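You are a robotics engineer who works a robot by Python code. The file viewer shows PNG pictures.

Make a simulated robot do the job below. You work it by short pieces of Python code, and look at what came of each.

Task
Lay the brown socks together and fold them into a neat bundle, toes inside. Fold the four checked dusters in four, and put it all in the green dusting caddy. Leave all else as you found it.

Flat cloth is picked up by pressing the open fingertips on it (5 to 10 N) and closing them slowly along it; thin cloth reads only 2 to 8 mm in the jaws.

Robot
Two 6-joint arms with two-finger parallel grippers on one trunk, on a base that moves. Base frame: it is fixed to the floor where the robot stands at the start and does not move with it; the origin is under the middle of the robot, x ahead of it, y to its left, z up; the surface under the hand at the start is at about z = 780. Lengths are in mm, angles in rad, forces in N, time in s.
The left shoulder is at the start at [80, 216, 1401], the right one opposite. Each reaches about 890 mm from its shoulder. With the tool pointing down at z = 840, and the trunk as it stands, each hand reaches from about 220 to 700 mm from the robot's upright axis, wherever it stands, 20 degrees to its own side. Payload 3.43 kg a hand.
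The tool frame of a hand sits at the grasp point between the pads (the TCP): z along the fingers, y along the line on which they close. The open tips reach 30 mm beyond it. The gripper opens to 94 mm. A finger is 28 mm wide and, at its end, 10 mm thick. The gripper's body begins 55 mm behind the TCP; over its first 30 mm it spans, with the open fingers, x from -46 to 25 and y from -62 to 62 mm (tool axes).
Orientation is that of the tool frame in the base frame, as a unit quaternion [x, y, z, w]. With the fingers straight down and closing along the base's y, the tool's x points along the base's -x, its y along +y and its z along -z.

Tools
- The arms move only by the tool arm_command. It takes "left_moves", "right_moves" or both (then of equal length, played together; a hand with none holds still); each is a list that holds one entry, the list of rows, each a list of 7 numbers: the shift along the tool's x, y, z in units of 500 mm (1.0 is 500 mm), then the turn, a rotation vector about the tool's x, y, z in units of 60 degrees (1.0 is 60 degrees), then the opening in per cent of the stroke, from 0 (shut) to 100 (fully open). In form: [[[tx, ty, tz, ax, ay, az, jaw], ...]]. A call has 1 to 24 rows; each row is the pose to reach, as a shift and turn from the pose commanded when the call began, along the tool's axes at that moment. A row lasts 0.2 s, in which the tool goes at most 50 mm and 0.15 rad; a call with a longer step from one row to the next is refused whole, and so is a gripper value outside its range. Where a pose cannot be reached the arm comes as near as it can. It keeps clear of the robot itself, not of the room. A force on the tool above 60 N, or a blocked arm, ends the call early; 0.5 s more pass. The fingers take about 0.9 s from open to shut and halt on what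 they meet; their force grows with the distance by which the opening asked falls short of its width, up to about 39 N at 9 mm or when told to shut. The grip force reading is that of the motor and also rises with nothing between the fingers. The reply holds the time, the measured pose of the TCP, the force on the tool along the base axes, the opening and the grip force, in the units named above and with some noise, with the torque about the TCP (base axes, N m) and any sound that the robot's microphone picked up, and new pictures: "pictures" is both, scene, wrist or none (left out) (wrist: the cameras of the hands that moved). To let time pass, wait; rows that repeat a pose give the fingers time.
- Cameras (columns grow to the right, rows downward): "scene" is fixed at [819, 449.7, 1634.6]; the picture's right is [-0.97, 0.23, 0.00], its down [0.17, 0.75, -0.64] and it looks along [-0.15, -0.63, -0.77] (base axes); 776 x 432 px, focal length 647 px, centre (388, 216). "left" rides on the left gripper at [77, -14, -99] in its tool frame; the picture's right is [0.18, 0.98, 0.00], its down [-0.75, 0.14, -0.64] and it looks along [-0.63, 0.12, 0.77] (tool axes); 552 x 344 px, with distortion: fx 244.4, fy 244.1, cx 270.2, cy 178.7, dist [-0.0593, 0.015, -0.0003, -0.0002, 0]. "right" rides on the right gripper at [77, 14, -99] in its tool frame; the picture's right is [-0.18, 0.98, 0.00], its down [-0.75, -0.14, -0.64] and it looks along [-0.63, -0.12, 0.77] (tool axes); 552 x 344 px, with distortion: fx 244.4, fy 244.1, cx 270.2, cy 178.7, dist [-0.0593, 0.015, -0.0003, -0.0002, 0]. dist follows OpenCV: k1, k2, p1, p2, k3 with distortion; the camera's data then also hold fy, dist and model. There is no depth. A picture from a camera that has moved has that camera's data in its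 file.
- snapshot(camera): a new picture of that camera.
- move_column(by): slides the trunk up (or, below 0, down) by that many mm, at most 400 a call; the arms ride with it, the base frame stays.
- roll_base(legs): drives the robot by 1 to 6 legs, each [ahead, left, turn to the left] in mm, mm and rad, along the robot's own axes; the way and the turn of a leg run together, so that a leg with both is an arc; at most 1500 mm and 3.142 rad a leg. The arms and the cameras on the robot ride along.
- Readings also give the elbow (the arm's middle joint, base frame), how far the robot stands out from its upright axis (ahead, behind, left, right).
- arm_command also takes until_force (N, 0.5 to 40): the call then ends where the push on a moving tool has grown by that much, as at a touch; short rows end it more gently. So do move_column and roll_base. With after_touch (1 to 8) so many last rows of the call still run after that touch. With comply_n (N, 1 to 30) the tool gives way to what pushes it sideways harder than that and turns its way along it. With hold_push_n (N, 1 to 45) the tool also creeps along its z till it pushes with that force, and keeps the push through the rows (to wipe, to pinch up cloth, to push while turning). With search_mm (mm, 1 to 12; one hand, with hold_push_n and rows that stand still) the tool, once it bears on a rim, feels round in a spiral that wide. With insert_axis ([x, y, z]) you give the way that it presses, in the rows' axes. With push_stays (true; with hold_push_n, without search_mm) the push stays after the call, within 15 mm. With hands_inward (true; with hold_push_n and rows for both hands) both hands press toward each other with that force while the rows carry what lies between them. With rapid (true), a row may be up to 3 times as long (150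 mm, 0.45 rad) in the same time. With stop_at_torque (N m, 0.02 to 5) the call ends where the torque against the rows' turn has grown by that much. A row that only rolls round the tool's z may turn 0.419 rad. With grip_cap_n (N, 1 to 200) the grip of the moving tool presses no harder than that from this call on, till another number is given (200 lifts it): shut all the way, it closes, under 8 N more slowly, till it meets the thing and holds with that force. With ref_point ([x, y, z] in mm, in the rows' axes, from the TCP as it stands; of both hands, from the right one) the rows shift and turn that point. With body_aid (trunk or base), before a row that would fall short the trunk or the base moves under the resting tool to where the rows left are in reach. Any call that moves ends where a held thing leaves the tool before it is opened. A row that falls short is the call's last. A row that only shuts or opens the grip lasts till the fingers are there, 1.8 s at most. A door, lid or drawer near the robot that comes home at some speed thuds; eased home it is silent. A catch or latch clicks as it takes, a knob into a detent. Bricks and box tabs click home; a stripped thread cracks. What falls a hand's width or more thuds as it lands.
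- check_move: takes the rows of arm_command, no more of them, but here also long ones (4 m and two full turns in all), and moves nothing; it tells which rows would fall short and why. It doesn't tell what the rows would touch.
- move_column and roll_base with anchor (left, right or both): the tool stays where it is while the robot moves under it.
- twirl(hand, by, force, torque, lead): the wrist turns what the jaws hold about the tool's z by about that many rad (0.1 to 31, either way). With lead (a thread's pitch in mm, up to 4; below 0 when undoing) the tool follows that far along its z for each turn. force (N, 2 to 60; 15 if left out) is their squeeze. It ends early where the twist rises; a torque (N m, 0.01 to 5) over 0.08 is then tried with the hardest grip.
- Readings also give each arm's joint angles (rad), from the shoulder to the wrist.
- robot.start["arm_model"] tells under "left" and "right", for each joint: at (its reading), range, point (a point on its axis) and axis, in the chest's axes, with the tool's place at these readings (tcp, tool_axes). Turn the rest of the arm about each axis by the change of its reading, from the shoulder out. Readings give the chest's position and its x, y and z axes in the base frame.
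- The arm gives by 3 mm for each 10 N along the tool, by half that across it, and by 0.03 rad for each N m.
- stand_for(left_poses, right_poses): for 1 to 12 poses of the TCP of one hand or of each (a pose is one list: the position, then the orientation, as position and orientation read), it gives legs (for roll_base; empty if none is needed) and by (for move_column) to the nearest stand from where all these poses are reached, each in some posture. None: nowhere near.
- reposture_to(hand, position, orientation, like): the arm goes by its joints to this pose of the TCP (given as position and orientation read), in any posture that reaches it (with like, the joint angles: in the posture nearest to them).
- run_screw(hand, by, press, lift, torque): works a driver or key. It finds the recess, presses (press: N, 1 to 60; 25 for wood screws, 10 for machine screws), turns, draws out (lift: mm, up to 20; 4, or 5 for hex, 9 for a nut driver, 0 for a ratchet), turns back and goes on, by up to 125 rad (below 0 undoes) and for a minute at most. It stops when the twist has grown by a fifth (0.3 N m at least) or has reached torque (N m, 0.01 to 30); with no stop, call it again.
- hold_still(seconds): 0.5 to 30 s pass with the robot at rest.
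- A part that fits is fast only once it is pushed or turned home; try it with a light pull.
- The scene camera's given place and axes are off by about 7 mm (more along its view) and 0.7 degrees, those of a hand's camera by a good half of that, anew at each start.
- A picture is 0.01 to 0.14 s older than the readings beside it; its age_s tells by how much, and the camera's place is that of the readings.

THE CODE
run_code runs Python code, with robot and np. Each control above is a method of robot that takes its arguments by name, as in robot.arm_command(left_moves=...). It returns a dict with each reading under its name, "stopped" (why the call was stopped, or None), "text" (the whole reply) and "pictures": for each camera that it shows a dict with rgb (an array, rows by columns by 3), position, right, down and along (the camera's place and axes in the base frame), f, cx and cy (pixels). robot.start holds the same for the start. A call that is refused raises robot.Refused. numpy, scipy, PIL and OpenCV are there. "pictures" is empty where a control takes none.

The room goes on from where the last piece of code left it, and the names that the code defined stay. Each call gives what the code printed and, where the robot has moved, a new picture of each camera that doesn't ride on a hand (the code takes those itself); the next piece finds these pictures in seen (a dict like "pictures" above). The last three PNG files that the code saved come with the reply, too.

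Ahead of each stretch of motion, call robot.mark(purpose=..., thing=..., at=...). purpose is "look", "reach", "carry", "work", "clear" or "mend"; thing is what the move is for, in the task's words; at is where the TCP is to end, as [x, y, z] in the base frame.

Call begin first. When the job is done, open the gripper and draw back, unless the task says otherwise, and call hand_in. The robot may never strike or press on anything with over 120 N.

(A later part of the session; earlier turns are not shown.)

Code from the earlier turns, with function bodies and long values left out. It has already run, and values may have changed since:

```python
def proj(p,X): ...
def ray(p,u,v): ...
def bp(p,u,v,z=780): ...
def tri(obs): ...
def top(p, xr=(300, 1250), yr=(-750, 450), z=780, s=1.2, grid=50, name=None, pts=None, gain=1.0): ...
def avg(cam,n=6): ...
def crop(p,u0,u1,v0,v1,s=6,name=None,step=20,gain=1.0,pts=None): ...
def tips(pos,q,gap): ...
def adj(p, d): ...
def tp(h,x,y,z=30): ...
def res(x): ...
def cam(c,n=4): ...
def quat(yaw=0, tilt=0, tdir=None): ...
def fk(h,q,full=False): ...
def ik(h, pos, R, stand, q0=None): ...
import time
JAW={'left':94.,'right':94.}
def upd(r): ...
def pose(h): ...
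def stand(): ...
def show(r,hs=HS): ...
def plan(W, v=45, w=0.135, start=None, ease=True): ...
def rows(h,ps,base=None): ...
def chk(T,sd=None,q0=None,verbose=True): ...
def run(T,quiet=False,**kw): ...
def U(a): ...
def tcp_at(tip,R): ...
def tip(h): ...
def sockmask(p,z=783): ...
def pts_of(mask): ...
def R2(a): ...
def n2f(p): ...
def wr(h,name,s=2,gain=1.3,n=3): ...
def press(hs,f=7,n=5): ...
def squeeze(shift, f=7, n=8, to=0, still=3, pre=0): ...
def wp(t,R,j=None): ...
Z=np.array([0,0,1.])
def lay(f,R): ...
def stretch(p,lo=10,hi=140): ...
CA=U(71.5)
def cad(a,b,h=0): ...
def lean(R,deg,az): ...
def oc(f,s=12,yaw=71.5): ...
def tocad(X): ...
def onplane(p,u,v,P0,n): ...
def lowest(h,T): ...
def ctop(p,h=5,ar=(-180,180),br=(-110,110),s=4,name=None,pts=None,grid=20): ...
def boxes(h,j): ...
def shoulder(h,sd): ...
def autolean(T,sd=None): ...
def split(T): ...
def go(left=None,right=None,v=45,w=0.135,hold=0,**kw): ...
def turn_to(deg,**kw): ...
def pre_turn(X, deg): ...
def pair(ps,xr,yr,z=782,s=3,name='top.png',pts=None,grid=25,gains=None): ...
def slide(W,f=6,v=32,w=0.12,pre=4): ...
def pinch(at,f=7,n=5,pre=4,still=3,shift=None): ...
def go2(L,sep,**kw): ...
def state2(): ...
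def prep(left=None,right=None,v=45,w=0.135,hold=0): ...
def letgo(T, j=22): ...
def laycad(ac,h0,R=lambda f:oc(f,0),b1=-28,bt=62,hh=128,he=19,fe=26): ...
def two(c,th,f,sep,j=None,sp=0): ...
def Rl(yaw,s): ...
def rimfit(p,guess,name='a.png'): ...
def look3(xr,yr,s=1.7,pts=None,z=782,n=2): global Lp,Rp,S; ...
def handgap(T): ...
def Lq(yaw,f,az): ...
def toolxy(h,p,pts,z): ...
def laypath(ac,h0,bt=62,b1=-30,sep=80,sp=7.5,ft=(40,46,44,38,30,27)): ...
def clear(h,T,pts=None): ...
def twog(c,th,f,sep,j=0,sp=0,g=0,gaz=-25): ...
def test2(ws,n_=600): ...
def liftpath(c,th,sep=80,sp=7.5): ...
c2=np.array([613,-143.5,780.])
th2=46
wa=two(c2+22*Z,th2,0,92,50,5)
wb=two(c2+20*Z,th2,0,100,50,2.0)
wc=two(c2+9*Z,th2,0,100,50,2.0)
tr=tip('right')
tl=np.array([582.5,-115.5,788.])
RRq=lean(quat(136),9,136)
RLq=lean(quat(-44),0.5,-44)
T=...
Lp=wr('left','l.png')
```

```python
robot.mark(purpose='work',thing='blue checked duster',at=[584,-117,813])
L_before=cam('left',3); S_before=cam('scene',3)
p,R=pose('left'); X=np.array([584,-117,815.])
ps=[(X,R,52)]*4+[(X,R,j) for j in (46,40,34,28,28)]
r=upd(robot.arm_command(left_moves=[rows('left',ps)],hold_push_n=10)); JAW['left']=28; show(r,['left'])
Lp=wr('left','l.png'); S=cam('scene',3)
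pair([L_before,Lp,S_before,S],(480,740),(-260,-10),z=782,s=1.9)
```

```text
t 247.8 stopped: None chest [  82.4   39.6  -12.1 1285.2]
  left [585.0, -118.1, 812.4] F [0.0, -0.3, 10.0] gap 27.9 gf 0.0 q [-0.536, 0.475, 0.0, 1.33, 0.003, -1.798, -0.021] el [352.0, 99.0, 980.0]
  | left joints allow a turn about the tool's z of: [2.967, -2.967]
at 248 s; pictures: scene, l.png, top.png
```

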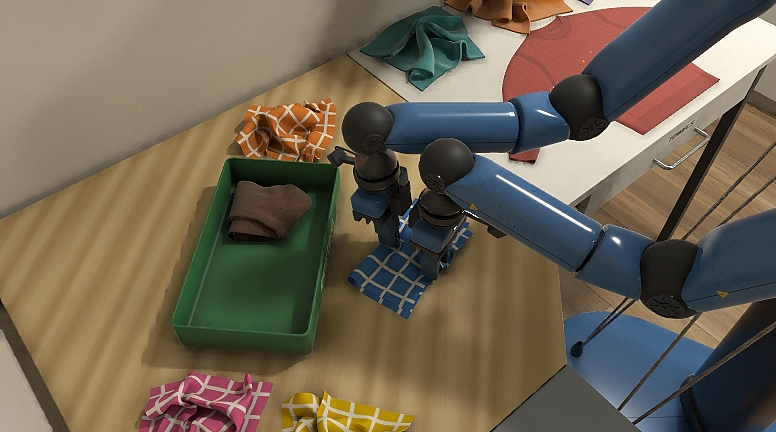

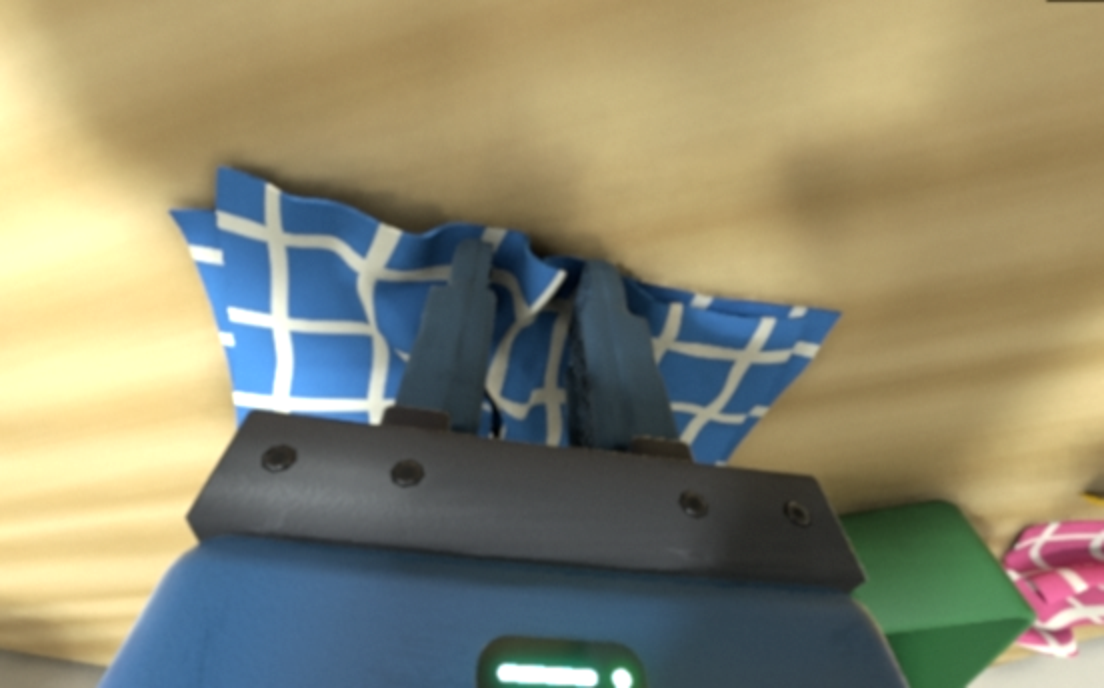

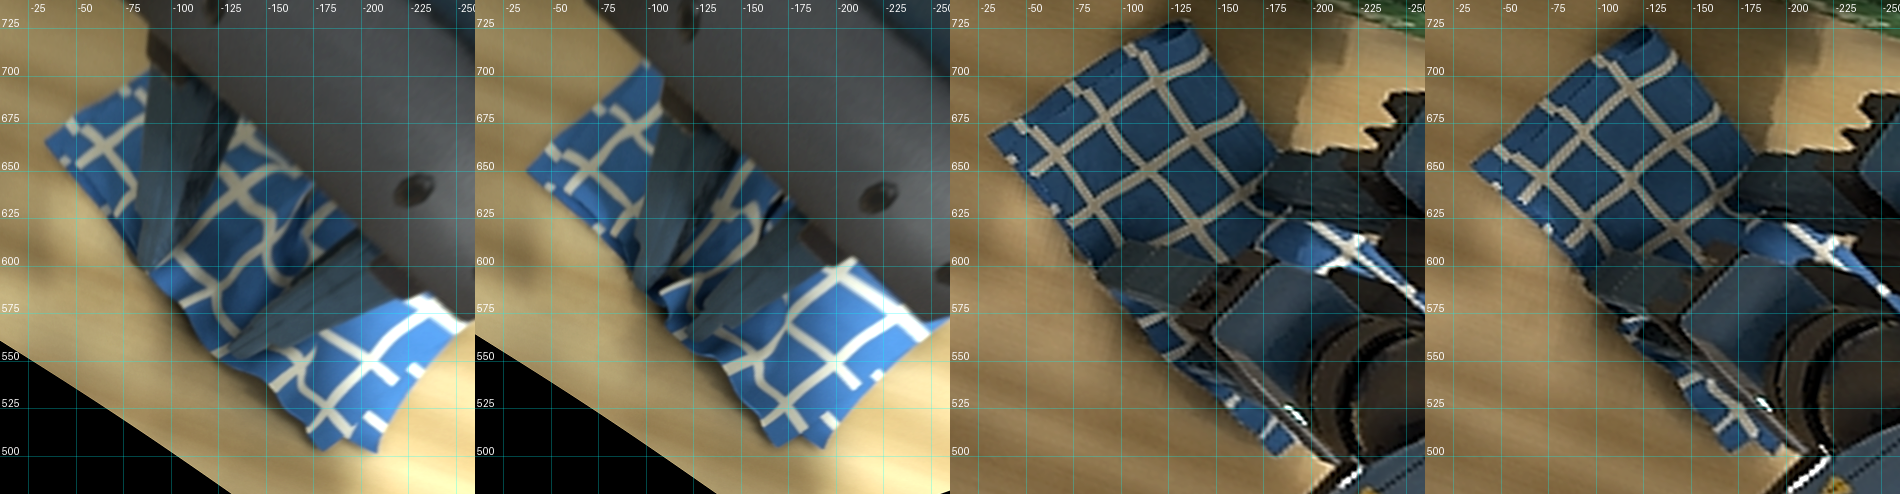

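```python
r=squeeze({'left':np.zeros(3)},f=10,n=4,to=0,still=4)
c,th,sep=state2(); print(c,th,sep)
c2=np.array([c[0],c[1],780.]); SEP2=sep+2
robot.mark(purpose='work',thing='blue checked duster',at=[622,-147,935])
ws=liftpath(c2,th,SEP2,5)
T=prep(left=[w[0] for w in ws],right=[w[1] for w in ws],v=28)
print(handgap(T)); assert handgap(T)[0]>4
r=run(T)
Lp=wr('left','l.png');Rp=wr('right','r.png');S=cam('scene',3);crop(S,300,500,140,340,s=5,name='s.png',step=0,gain=1.3)
```

```text
t 254.8 stopped: None chest [  82.5   39.7  -12.1 1285.2]
  left [585.2, -117.9, 812.5] F [0.3, 0.3, 10.1] gap 8.8 gf 5.2 q [-0.538, 0.473, 0.0, 1.332, -0.002, -1.798, -0.019] el [352.0, 99.0, 980.0]
  | left joints allow a turn about the tool's z of: [2.967, -2.967]
[ 615.49 -148.73  787.04] 44.36673363788344 86.4903288762878
left 6 rows; worst ik 0.0 at 4 last 0.0 min elbow z 955 max dq 0.13 end q [-0.61  0.34  0.    1.89 -0.18 -1.82 -0.13]
right 6 rows; worst ik 0.0 at 1 last 0.0 min elbow z 975 max dq 0.13 end q [-0.23  0.45  0.    1.75 -0.02 -1.92 -2.29]
   left rim (132.1, 'back', 0) low (863.5, 'carr', 0)
   right rim (54.7, 'body', 0) low (867.9, 'carr', 0)
(10.0, 'back', 0)
t 256.5 stopped: None chest [  84.    39.2  -12.1 1285.2]
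  left [579.2, -109.6, 926.6] F [0.6, -1.4, -1.1] gap 3.4 gf 31.7 q [-0.604, 0.325, 0.0, 1.887, -0.178, -1.813, -0.124] el [310.0, 124.0, 954.0]
  right [641.2, -181.8, 933.5] F [-1.7, -0.2, 0.7] gap 2.7 gf 26.1 q [-0.229, 0.449, 0.0, 1.749, -0.014, -1.929, -2.286] el [307.0, -185.0, 975.0]
  | left joints allow a turn about the tool's z of: [2.793, -1.047] | right joints allow a turn about the tool's z of: [5.236, -0.698]
at 258 s; pictures: scene, l.png, r.png, s.png
```

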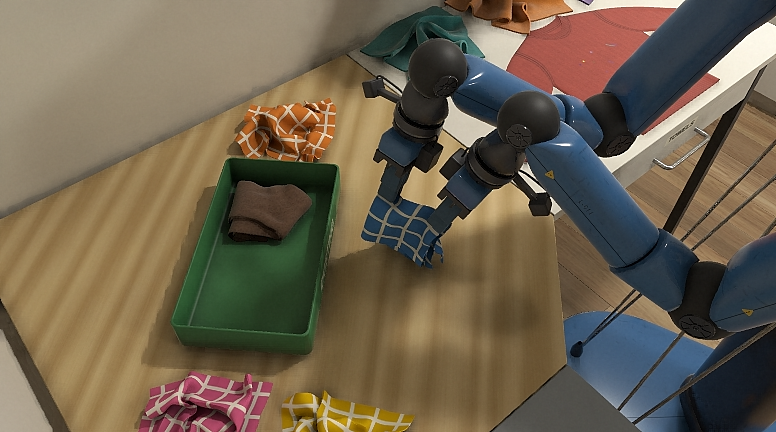

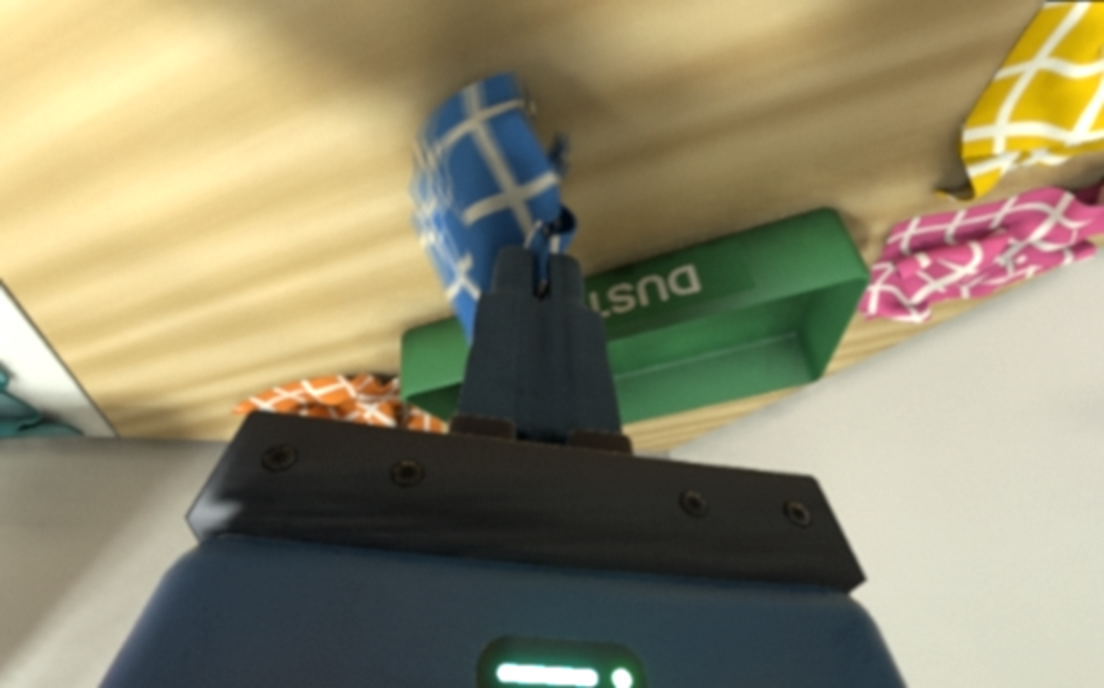

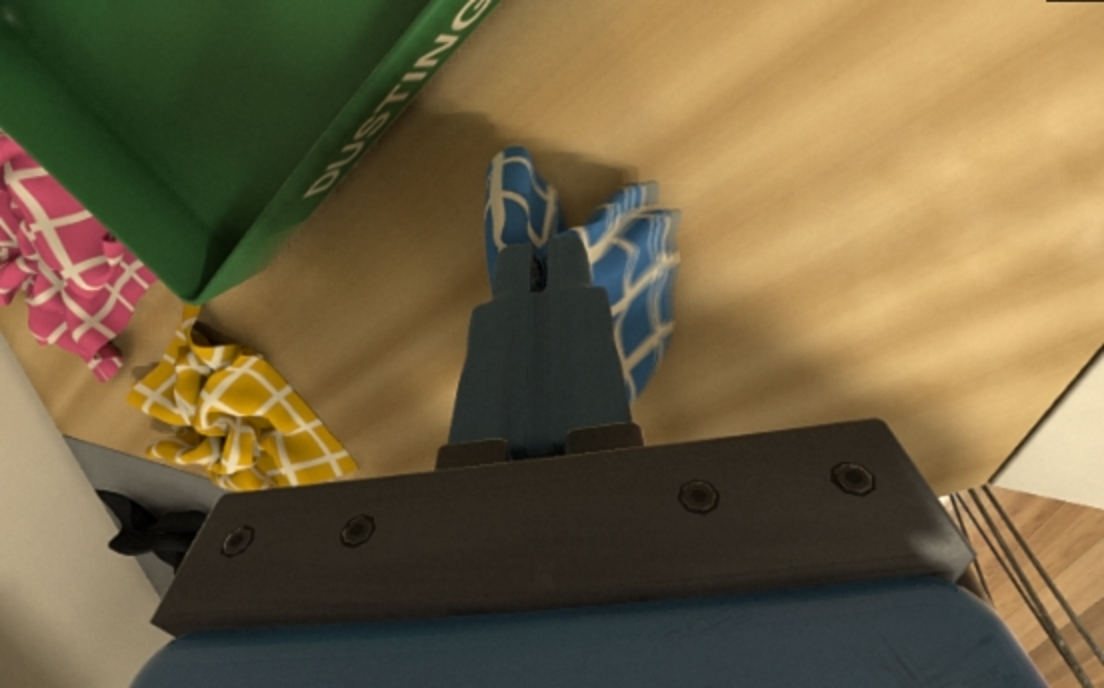

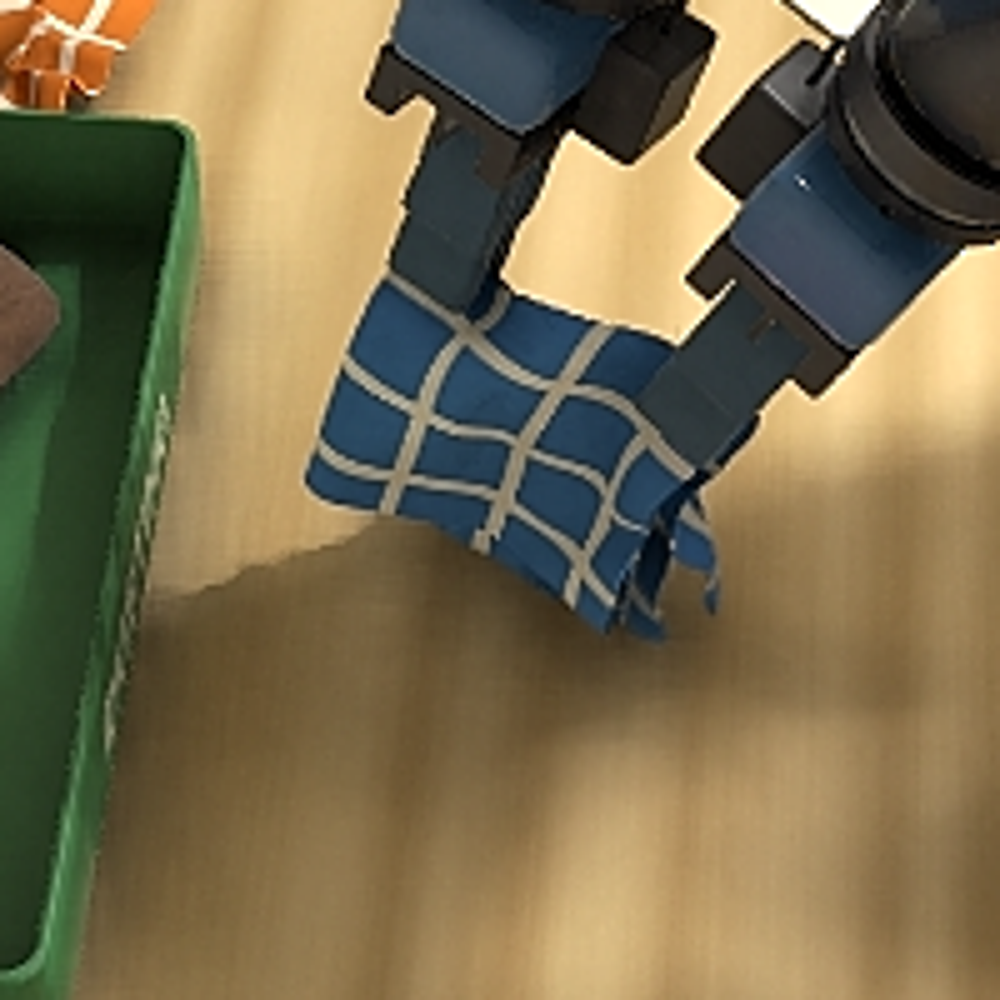

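```python
SEP2=93
robot.mark(purpose='carry',thing='blue checked duster',at=list(map(float,cad(75,50,150))))
lp=laypath(75,3,68,sep=SEP2,sp=4)
ws=[twog([690,-135,958],5,26,SEP2,0,5,6)]+lp[:2]
T=prep(left=[w[0] for w in ws],right=[w[1] for w in ws],v=32,w=0.11)
print(handgap(T)); assert handgap(T)[0]>4
r=run(T)
time.sleep(0.7)
Lp=wr('left','l.png');Rp=wr('right','r.png');S=cam('scene',3);crop(S,150,380,140,370,s=4,name='s.png',step=0,gain=1.3)
```

```text
left 17 rows; worst ik 0.0 at 16 last 0.0 min elbow z 956 max dq 0.19 end q [-0.21  1.    0.    0.51 -0.   -0.7  -1.5 ]
right 17 rows; worst ik 0.0 at 14 last 0.0 min elbow z 975 max dq 0.19 end q [-0.27  0.97  0.    0.58 -0.3  -0.79 -1.09]
   left rim (54.4, 'fing', 16) low (916.0, 'body', 16)
   right rim (60.0, 'fing', 16) low (916.0, 'body', 16)
(13.1, 'back', 15)
t 262.2 stopped: None chest [  83.7   39.4  -12.1 1285.2]
  left [926.8, -89.0, 924.9] F [-0.5, -2.6, -0.8] gap 3.4 gf 31.3 q [-0.211, 1.007, 0.0, 0.504, -0.003, -0.705, -1.503] el [504.0, 100.0, 1123.0]
  right [896.0, -181.4, 924.6] F [0.4, 0.6, 1.0] gap 2.7 gf 25.3 q [-0.272, 0.965, 0.0, 0.586, -0.295, -0.787, -1.089] el [435.0, -168.0, 1110.0]
  | left joints allow a turn about the tool's z of: [1.396, -2.618] | right joints allow a turn about the tool's z of: [2.618, -1.92]
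at 263 s; pictures: scene, l.png, r.png, s.png
```

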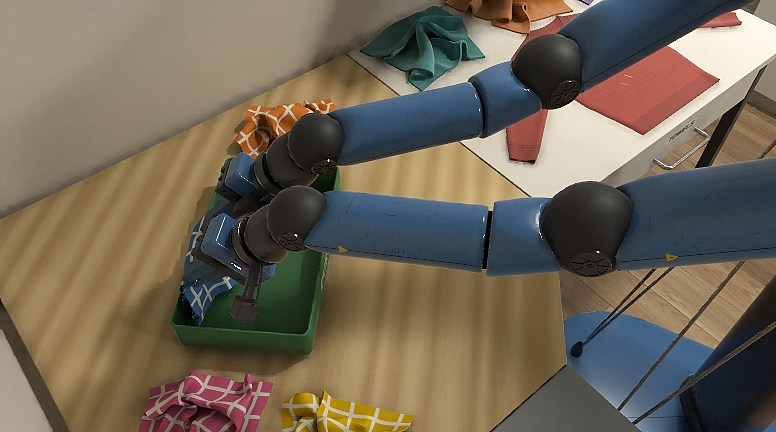

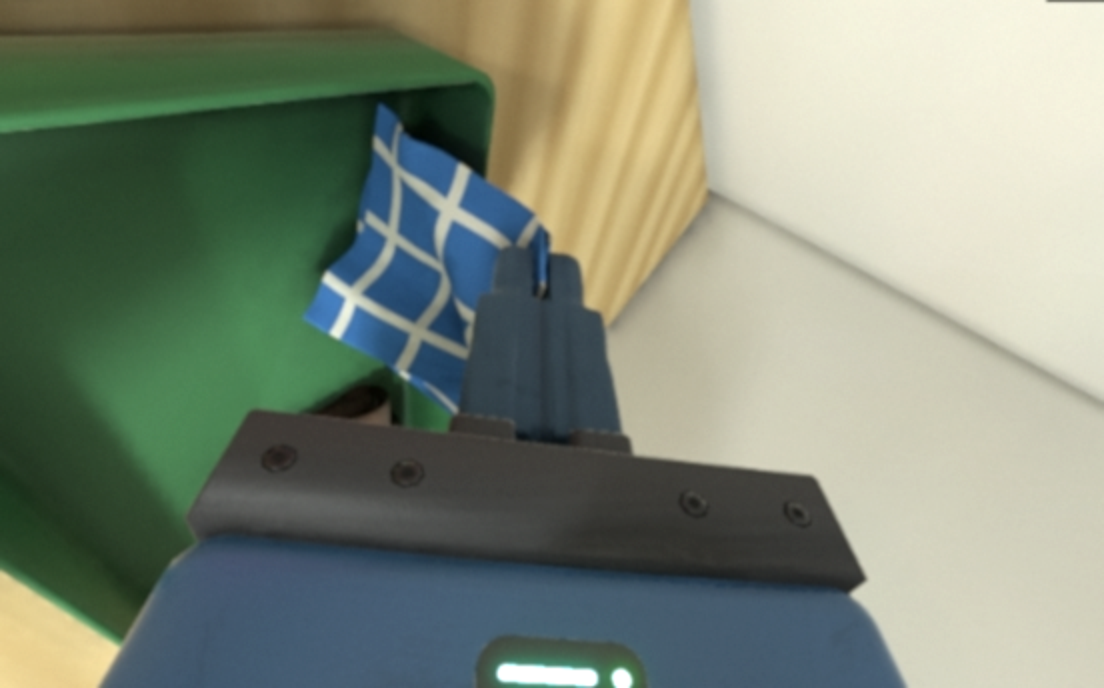

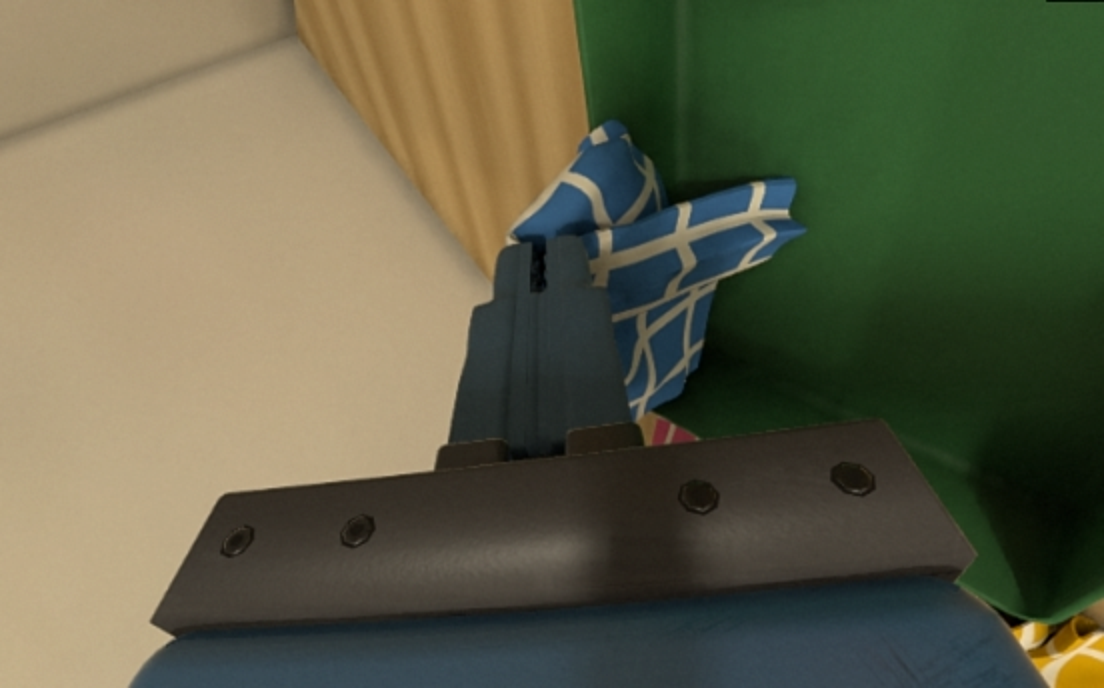

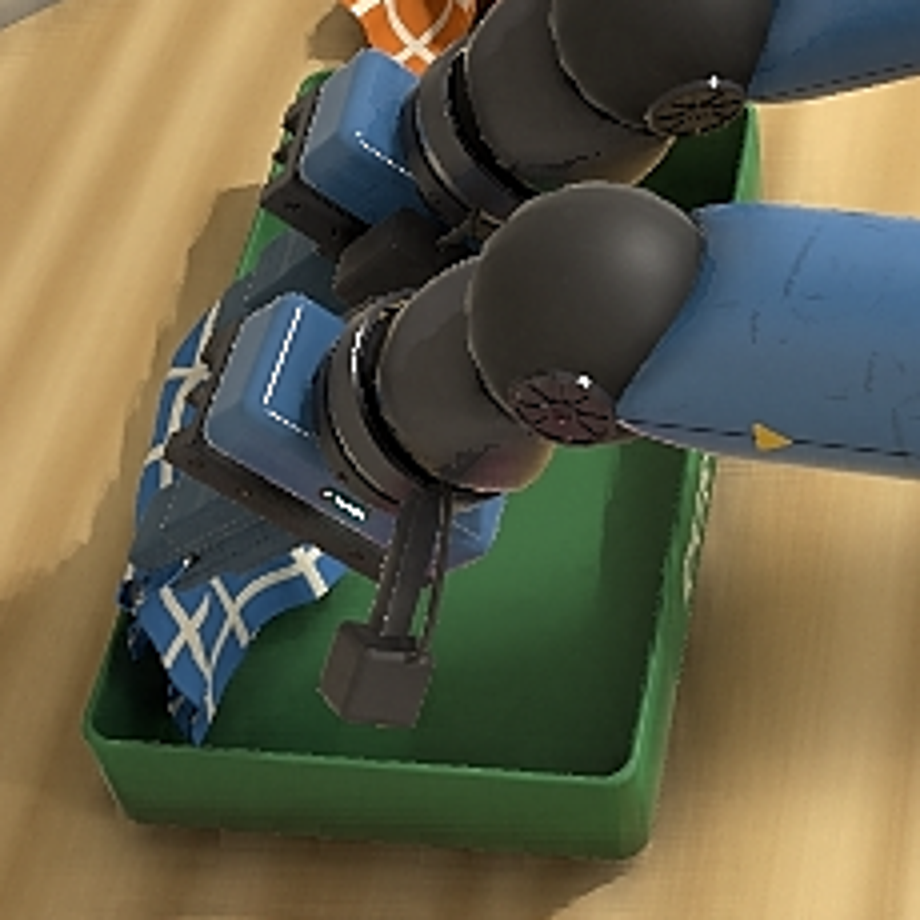

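```python
def h2(u,v): return (u/2-.25,v/2-.25)
X,e=tri([(Lp,*h2(306,320)),(Rp,*h2(806,230))]); print('near spine corner',np.round(tocad(X)),np.round(e,1))
X,e=tri([(Lp,*h2(306,320)),(Rp,*h2(795,180))]); print('near spine corner b',np.round(tocad(X)),np.round(e,1))
X,e=tri([(Lp,*h2(380,103)),(S,150+198/4,140+742/4)]); print('near free corner',np.round(tocad(X)),np.round(e,1))
for z in (800,815,830): print(z,np.round(tocad(bp(Rp,*h2(660,200),z))),np.round(tocad(bp(Rp,*h2(612,122),z))))
print(np.round(tocad(tip('left'))),np.round(tocad(tip('right'))))
```

```text
near spine corner [53. 34. 23.] [0.1 0.1]
near spine corner b [40. 42. 10.] [3.4 3.4]
near free corner [154.  61.  48.] [1.2 1.2]
800 [ 59. 104.  18.] [ 25. 129.  18.]
815 [49. 93. 33.] [ 18. 116.  33.]
830 [40. 82. 48.] [ 12. 103.  48.]
[121.  68. 122.] [ 28.  69. 122.]
at 263 s; pictures: none, as the robot has not moved
```

```python
tl,tr=tip('left'),tip('right')
for z in range(800,845,5):
    a=bp(Lp,*h2(380,103),z); b=bp(Rp,*h2(795,180),z); c_=bp(Lp,*h2(306,320),z); d_=bp(Lp,*h2(358,228),z)
    print(z,'free',np.round(tocad(a)),round(np.linalg.norm(a-tl-12*CA)),'| spine',np.round(tocad(b)),round(np.linalg.norm(b-tr+8*CA)),'| Lcorner2',np.round(tocad(c_)),'mid',np.round(tocad(d_)))
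crop(Lp,130,300,30,220,s=5,name='l.png',step=0,gain=1.3);crop(Rp,240,420,40,230,s=5,name='r.png',step=0,gain=1.9)
```

```text
800 free [142.  80.  18.] 105 | spine [36. 43. 18.] 108 | Lcorner2 [48. 36. 18.] mid [89. 66. 18.]
805 free [144.  77.  23.] 100 | spine [34. 41. 23.] 104 | Lcorner2 [53. 34. 23.] mid [92. 64. 23.]
810 free [146.  74.  28.] 95 | spine [31. 39. 28.] 99 | Lcorner2 [57. 32. 28.] mid [96. 61. 28.]
815 free [148.  71.  33.] 90 | spine [29. 37. 33.] 95 | Lcorner2 [62. 30. 33.] mid [99. 58. 33.]
820 free [150.  68.  38.] 86 | spine [26. 35. 38.] 91 | Lcorner2 [66. 28. 38.] mid [102.  56.  38.]
825 free [152.  65.  43.] 81 | spine [24. 33. 43.] 87 | Lcorner2 [71. 27. 43.] mid [106.  53.  43.]
830 free [154.  62.  48.] 77 | spine [21. 31. 48.] 83 | Lcorner2 [75. 25. 48.] mid [109.  50.  48.]
835 free [155.  59.  53.] 73 | spine [18. 29. 53.] 79 | Lcorner2 [80. 23. 53.] mid [113.  48.  53.]
840 free [157.  56.  58.] 70 | spine [16. 28. 58.] 76 | Lcorner2 [84. 21. 58.] mid [116.  45.  58.]
at 263 s; pictures: l.png, r.png
```

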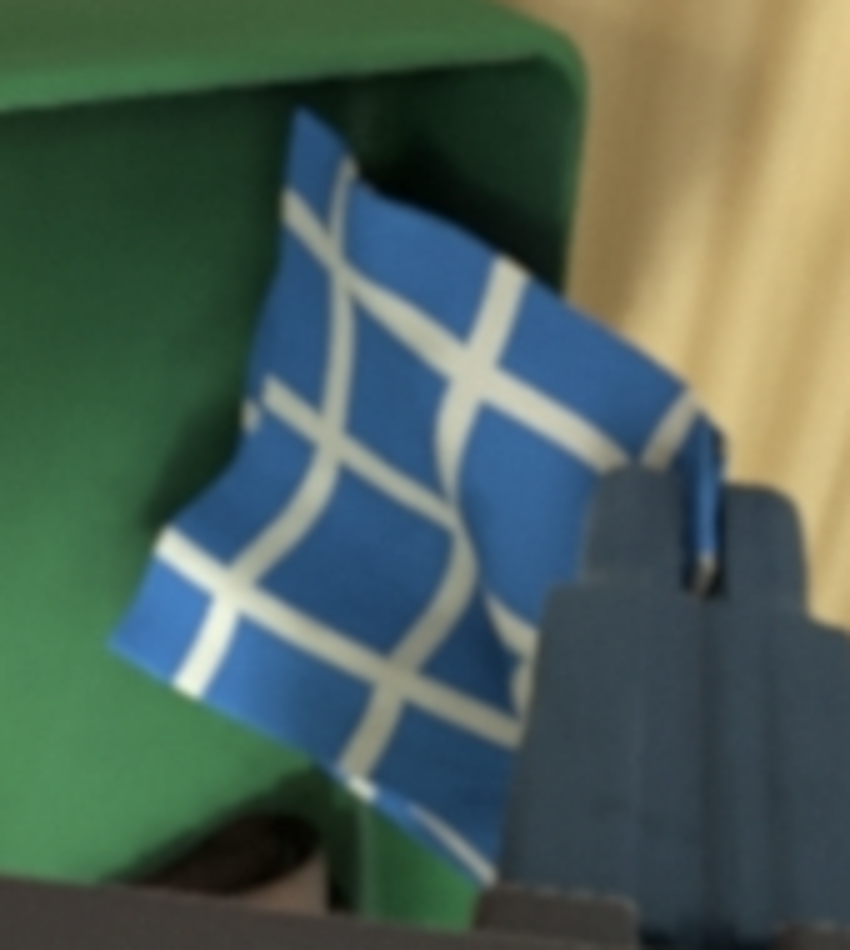

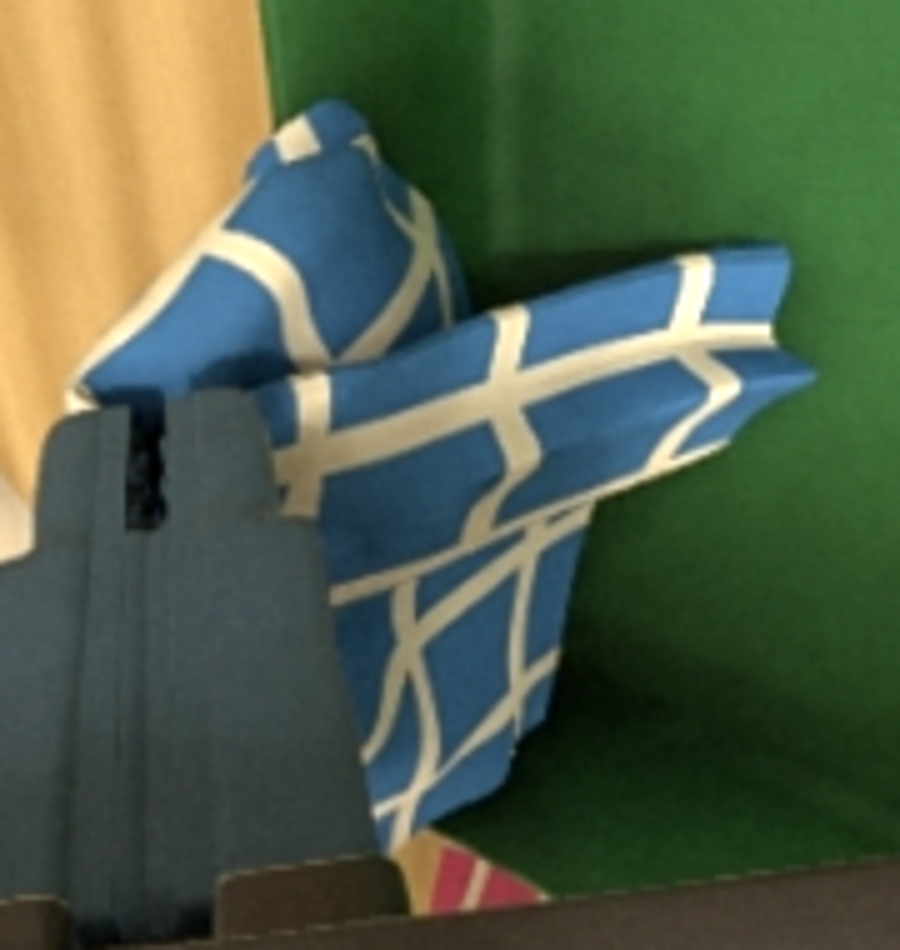

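```python
def lay2(ac,h0,sep,sp=4,bt=75,L=93,b1=-48):
    th=-18.5; b0=b1+L
    P=[(bt,L-2,50),(b0,L-1,46)]+[(b0-L*np.sin(np.radians(a)),L*np.cos(np.radians(a)),f) for a,f in ((22,40),(45,31),(64,22))]+[(b1,13,17)]
    return [two(cad(ac,b,h0+h),th,f,sep,0,sp) for b,h,f in P]
ws=lay2(70,3,SEP2)
robot.mark(purpose='work',thing='blue checked duster',at=list(map(float,cad(70,-55,45))))
T=prep(left=[w[0] for w in ws],right=[w[1] for w in ws],v=22,w=0.1)
print(handgap(T)); assert handgap(T)[0]>4
r=run(T)
Lp=wr('left','l.png');Rp=wr('right','r.png',gain=1.7);S=cam('scene',3);crop(S,150,380,140,370,s=4,name='s.png',step=0,gain=1.3)
```

```text
left extra tilt [2. 4. 2. 0. 0. 0. 0. 0. 0. 0.]
left 10 rows; worst ik 0.0 at 1 last 0.0 min elbow z 1052 max dq 0.32 end q [-0.22  0.95  0.    0.47  0.04 -1.12 -1.49]
right 10 rows; worst ik 0.0 at 3 last 0.0 min elbow z 1047 max dq 0.29 end q [-0.28  0.9   0.    0.57 -0.05 -1.17 -1.18]
   left rim (10.2, 'carr', 9) low (853.8, 'carr', 9)
   right rim (10.2, 'carr', 9) low (853.8, 'carr', 9)
(13.1, 'back', 3)
t 265.5 stopped: None chest [  83.5   39.5  -12.1 1285.2]
  left [826.3, -60.6, 826.7] F [-0.9, -1.8, 0.0] gap 3.4 gf 31.3 q [-0.223, 0.942, 0.0, 0.49, 0.037, -1.131, -1.48] el [493.0, 101.0, 1103.0]
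  right [795.9, -152.1, 826.0] F [-0.1, 0.1, -0.4] gap 2.7 gf 25.7 q [-0.278, 0.901, 0.0, 0.574, -0.052, -1.175, -1.178] el [423.0, -167.0, 1089.0]
  | left joints allow a turn about the tool's z of: [1.396, -2.618] | right joints allow a turn about the tool's z of: [2.618, -1.745]
at 265 s; pictures: scene, l.png, r.png, s.png
```

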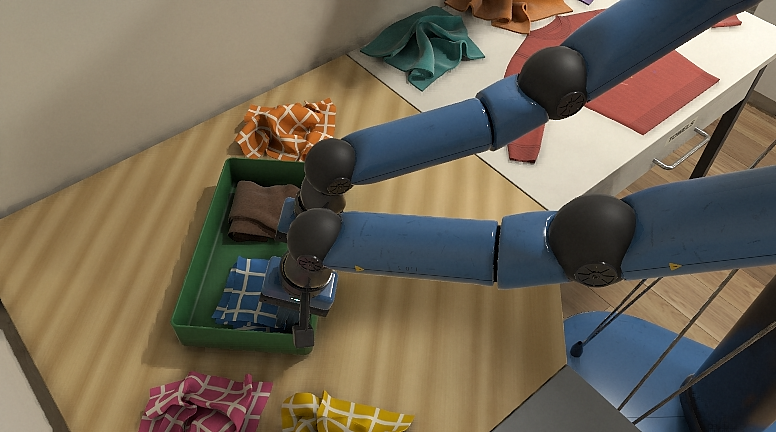

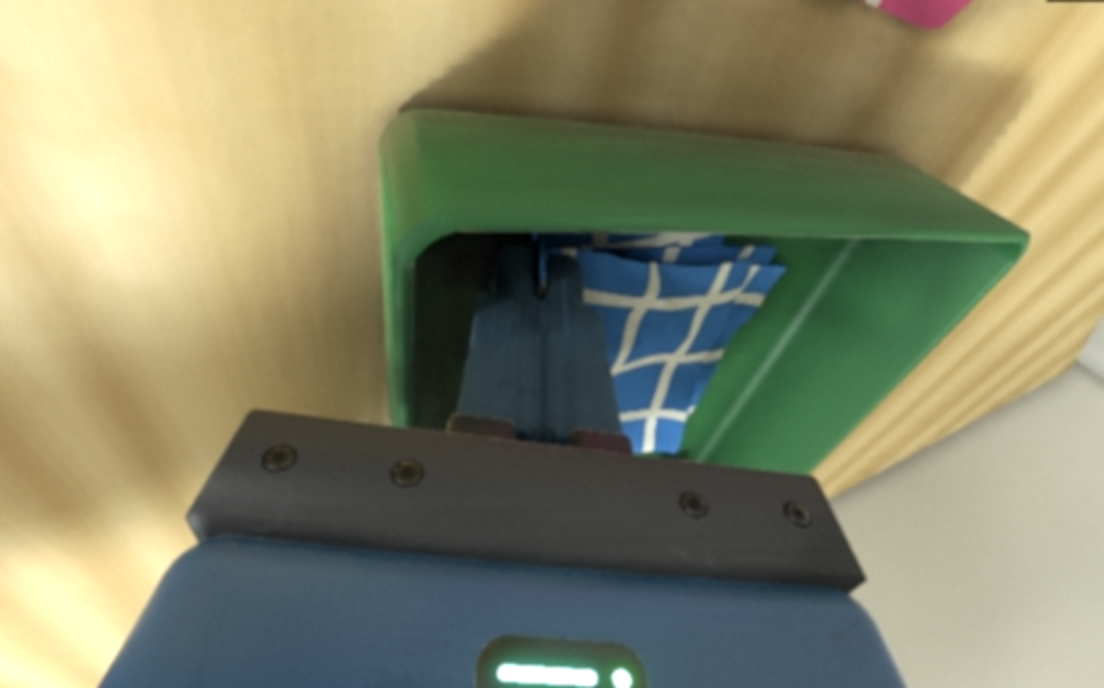

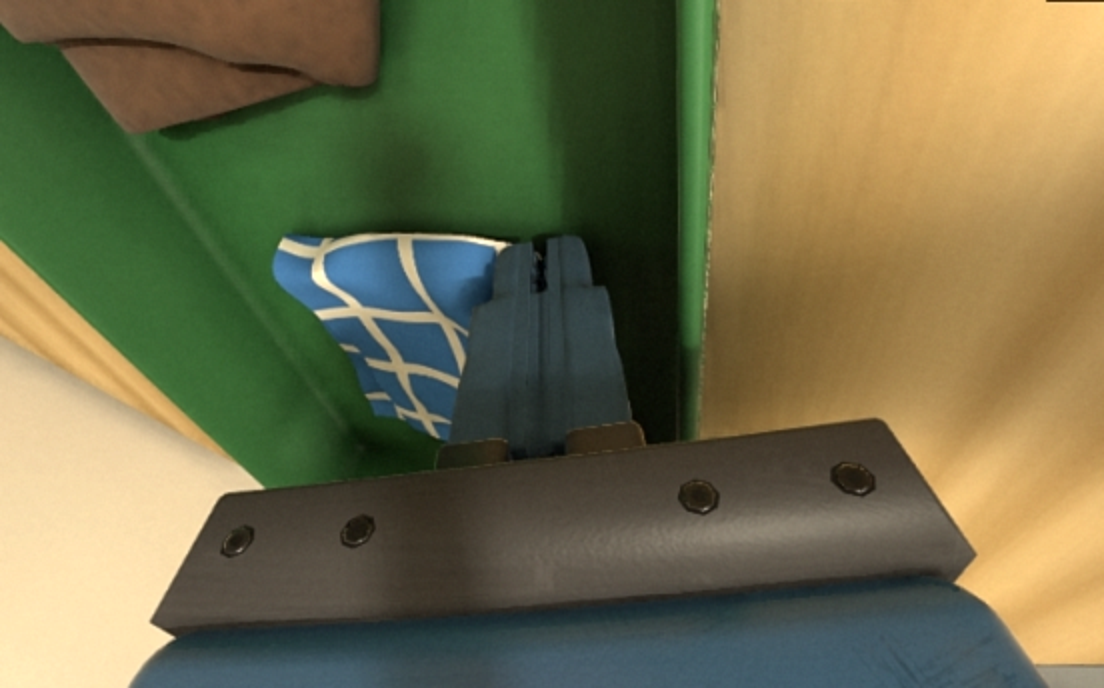

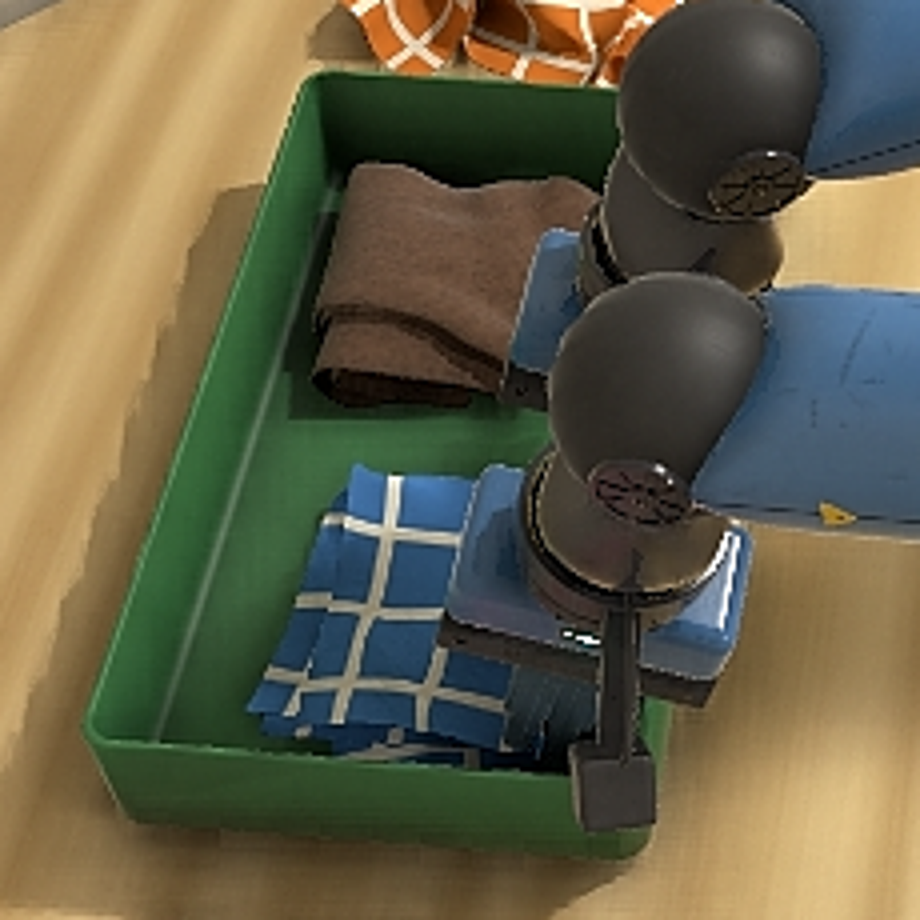

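```python
robot.mark(purpose='clear',thing='blue checked duster',at=list(map(float,cad(70,-70,130))))
w0=two(cad(70,-45,17),-18.5,17,SEP2,13,4)
w1=two(cad(70,-50,42),-18.5,17,SEP2,18,4); w2=two(cad(70,-66,95),-18.5,22,SEP2+6,18,4)
T=prep(left=[w1[0],w2[0]],right=[w1[1],w2[1]],v=[16,28])
T={'left':[w0[0]]+[(p,R,max(j,13)) for p,R,j in T['left']],'right':[w0[1]]+[(p,R,max(j,13)) for p,R,j in T['right']]}
print(clear('left',T['left']))
T['left'].insert(1,w0[0]);T['right'].insert(1,w0[1])
r=run(T)
robot.mark(purpose='reach',thing='yellow checked duster',at=[640,90,905])
T=prep(left=[wp([720,20,900],lean(quat(-125),20,-15),14),wp([650,85,885],lean(quat(-150),12,-15),10)],right=[wp([680,-200,895],lean(quat(70),18,-15),30),wp([560,-300,880],lean(quat(60),10,-15),42)],v=45)
r=run(T)
S=cam('scene',4);crop(S,150,380,140,370,s=4,name='s.png',step=0,gain=1.3);Lp=wr('left','l.png')
top(S,(350,1100),(-650,330),z=782,s=1.2,name='top.png',gain=1.2)
```

```text
left 5 rows; worst ik 0.0 at 2 last 0.0 min elbow z 1044 max dq 0.21 end q [-0.22  0.74  0.    1.1   0.03 -1.46 -1.47]
right 5 rows; worst ik 0.0 at 1 last 0.0 min elbow z 1040 max dq 0.18 end q [-0.3   0.73  0.    1.13 -0.08 -1.48 -1.18]
   left rim (12.4, 'fing', 1) low (861.3, 'carr', 0)
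   right rim (12.4, 'fing', 1) low (860.9, 'carr', 0)
(8.9, 'carr', 0)
t 267.3 stopped: None chest [  84.1   39.2  -12.1 1285.2]
  left [809.2, -49.4, 903.7] F [-0.5, -2.0, -1.6] gap 16.3 gf 0.0 q [-0.216, 0.744, 0.0, 1.103, 0.038, -1.461, -1.48] el [454.0, 121.0, 1044.0]
  right [776.1, -149.2, 904.7] F [-2.0, 1.6, -0.9] gap 16.7 gf 0.2 q [-0.295, 0.733, 0.0, 1.126, -0.08, -1.484, -1.185] el [386.0, -165.0, 1041.0]
  | left joints allow a turn about the tool's z of: [1.396, -4.363] | right joints allow a turn about the tool's z of: [4.189, -1.745]
left extra tilt [0. 0. 0. 0. 0. 0. 2. 2.]
right extra tilt [0. 0. 0. 0. 0. 2. 4. 4.]
left 8 rows; worst ik 0.0 at 0 last 0.0 min elbow z 948 max dq 0.21 end q [-0.12  0.28  0.    1.95 -0.02 -1.99 -2.3 ]
right 8 rows; worst ik 0.0 at 7 last 0.0 min elbow z 943 max dq 0.17 end q [ 0.04  0.25  0.    1.98 -0.   -1.98 -1.29]
   left rim (32.6, 'fing', 0) low (932.0, 'carr', 0)
   right rim (29.7, 'fing', 0) low (931.0, 'carr', 0)
t 269.3 stopped: None chest [  84.    39.3  -12.1 1285.2]
  left [643.0, 86.0, 914.0] F [-1.0, -0.4, -1.2] gap 10.2 gf 0.0 q [-0.126, 0.281, 0.0, 1.951, -0.024, -1.981, -2.293] el [335.0, 189.0, 947.0]
  right [552.2, -297.0, 908.8] F [0.1, -0.4, -1.2] gap 40.8 gf 0.1 q [0.033, 0.243, 0.0, 1.986, -0.002, -1.976, -1.292] el [236.1, -218.0, 943.0]
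  | left joints allow a turn about the tool's z of: [0.698, -5.236] | right joints allow a turn about the tool's z of: [4.189, -1.571]
at 269 s; pictures: scene, s.png, l.png, top.png
```

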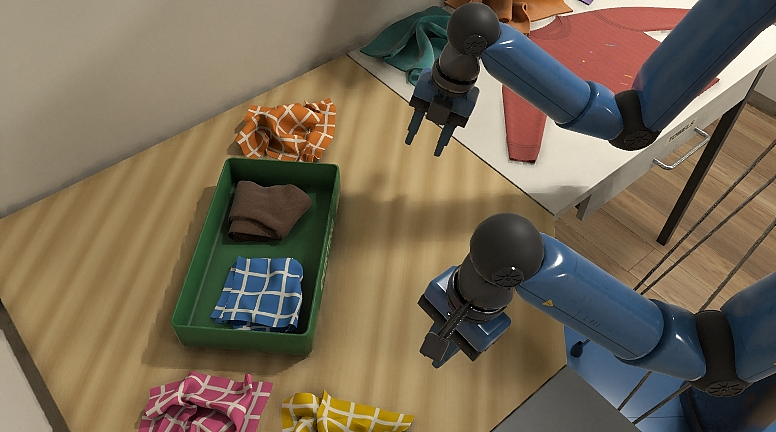

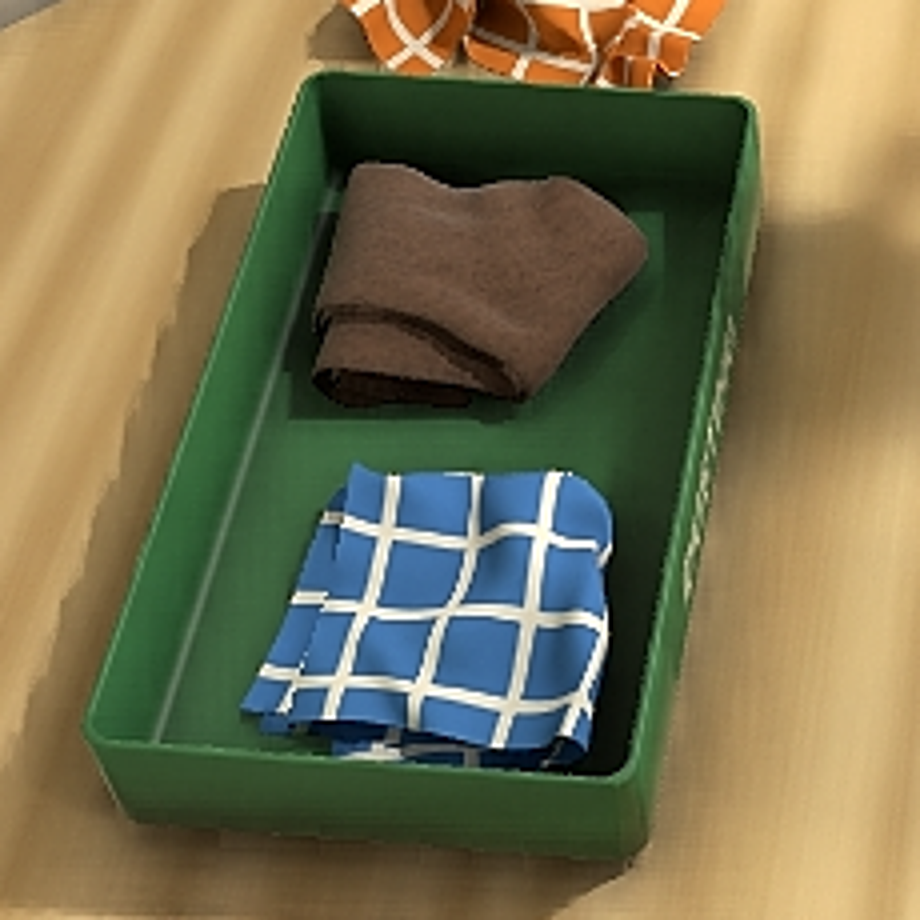

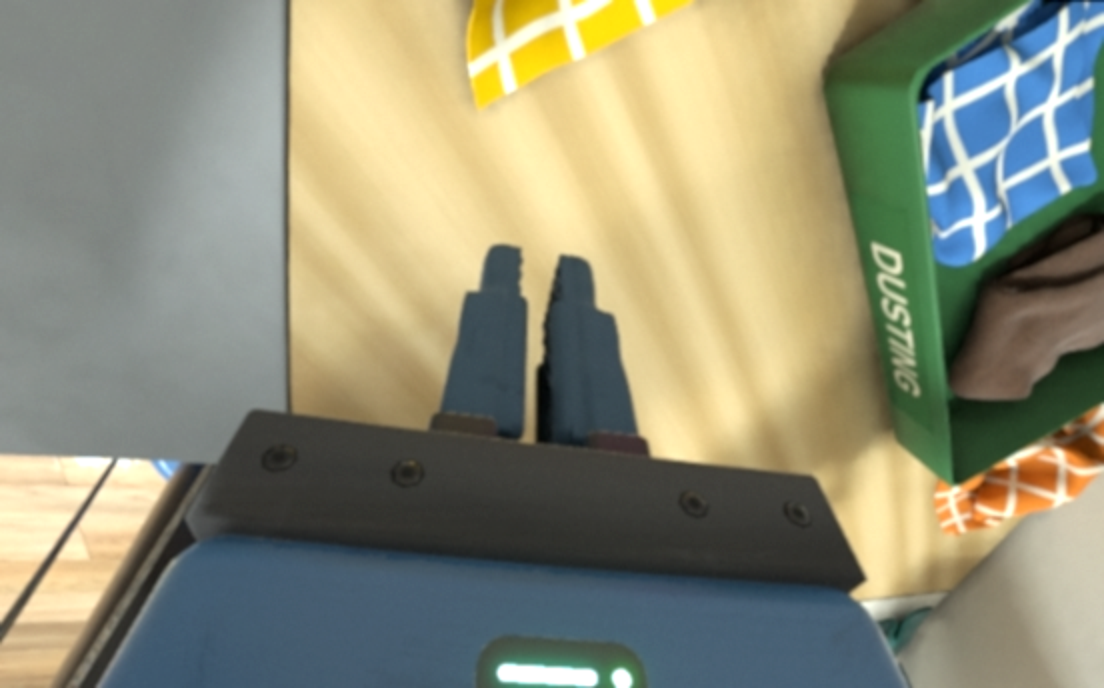

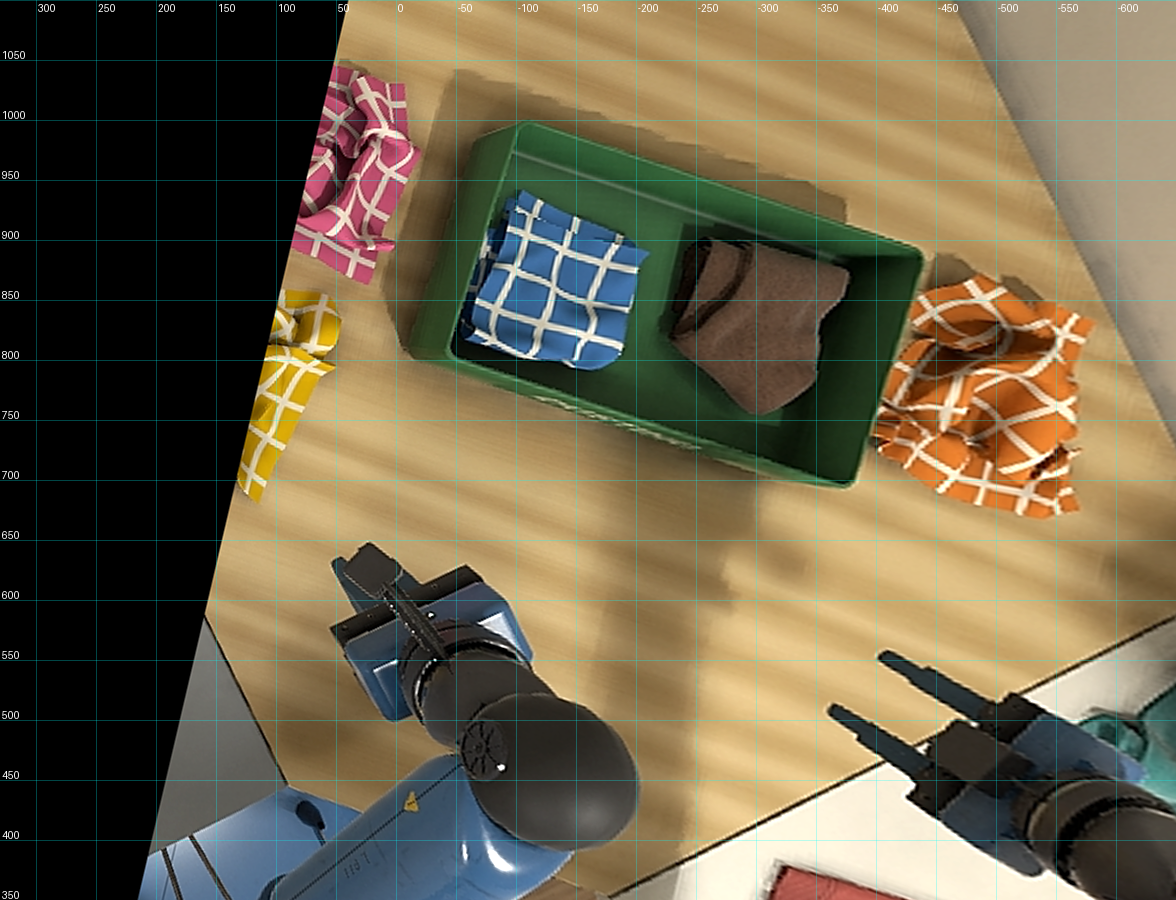

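```python
Rp=wr('right','r.png',n=4)
look3((620,900),(20,300),s=2.2,n=4)
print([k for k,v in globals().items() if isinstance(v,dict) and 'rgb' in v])
```

```text
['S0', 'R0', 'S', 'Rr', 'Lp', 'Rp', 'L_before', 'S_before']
at 269 s; pictures: r.png, top.png
```

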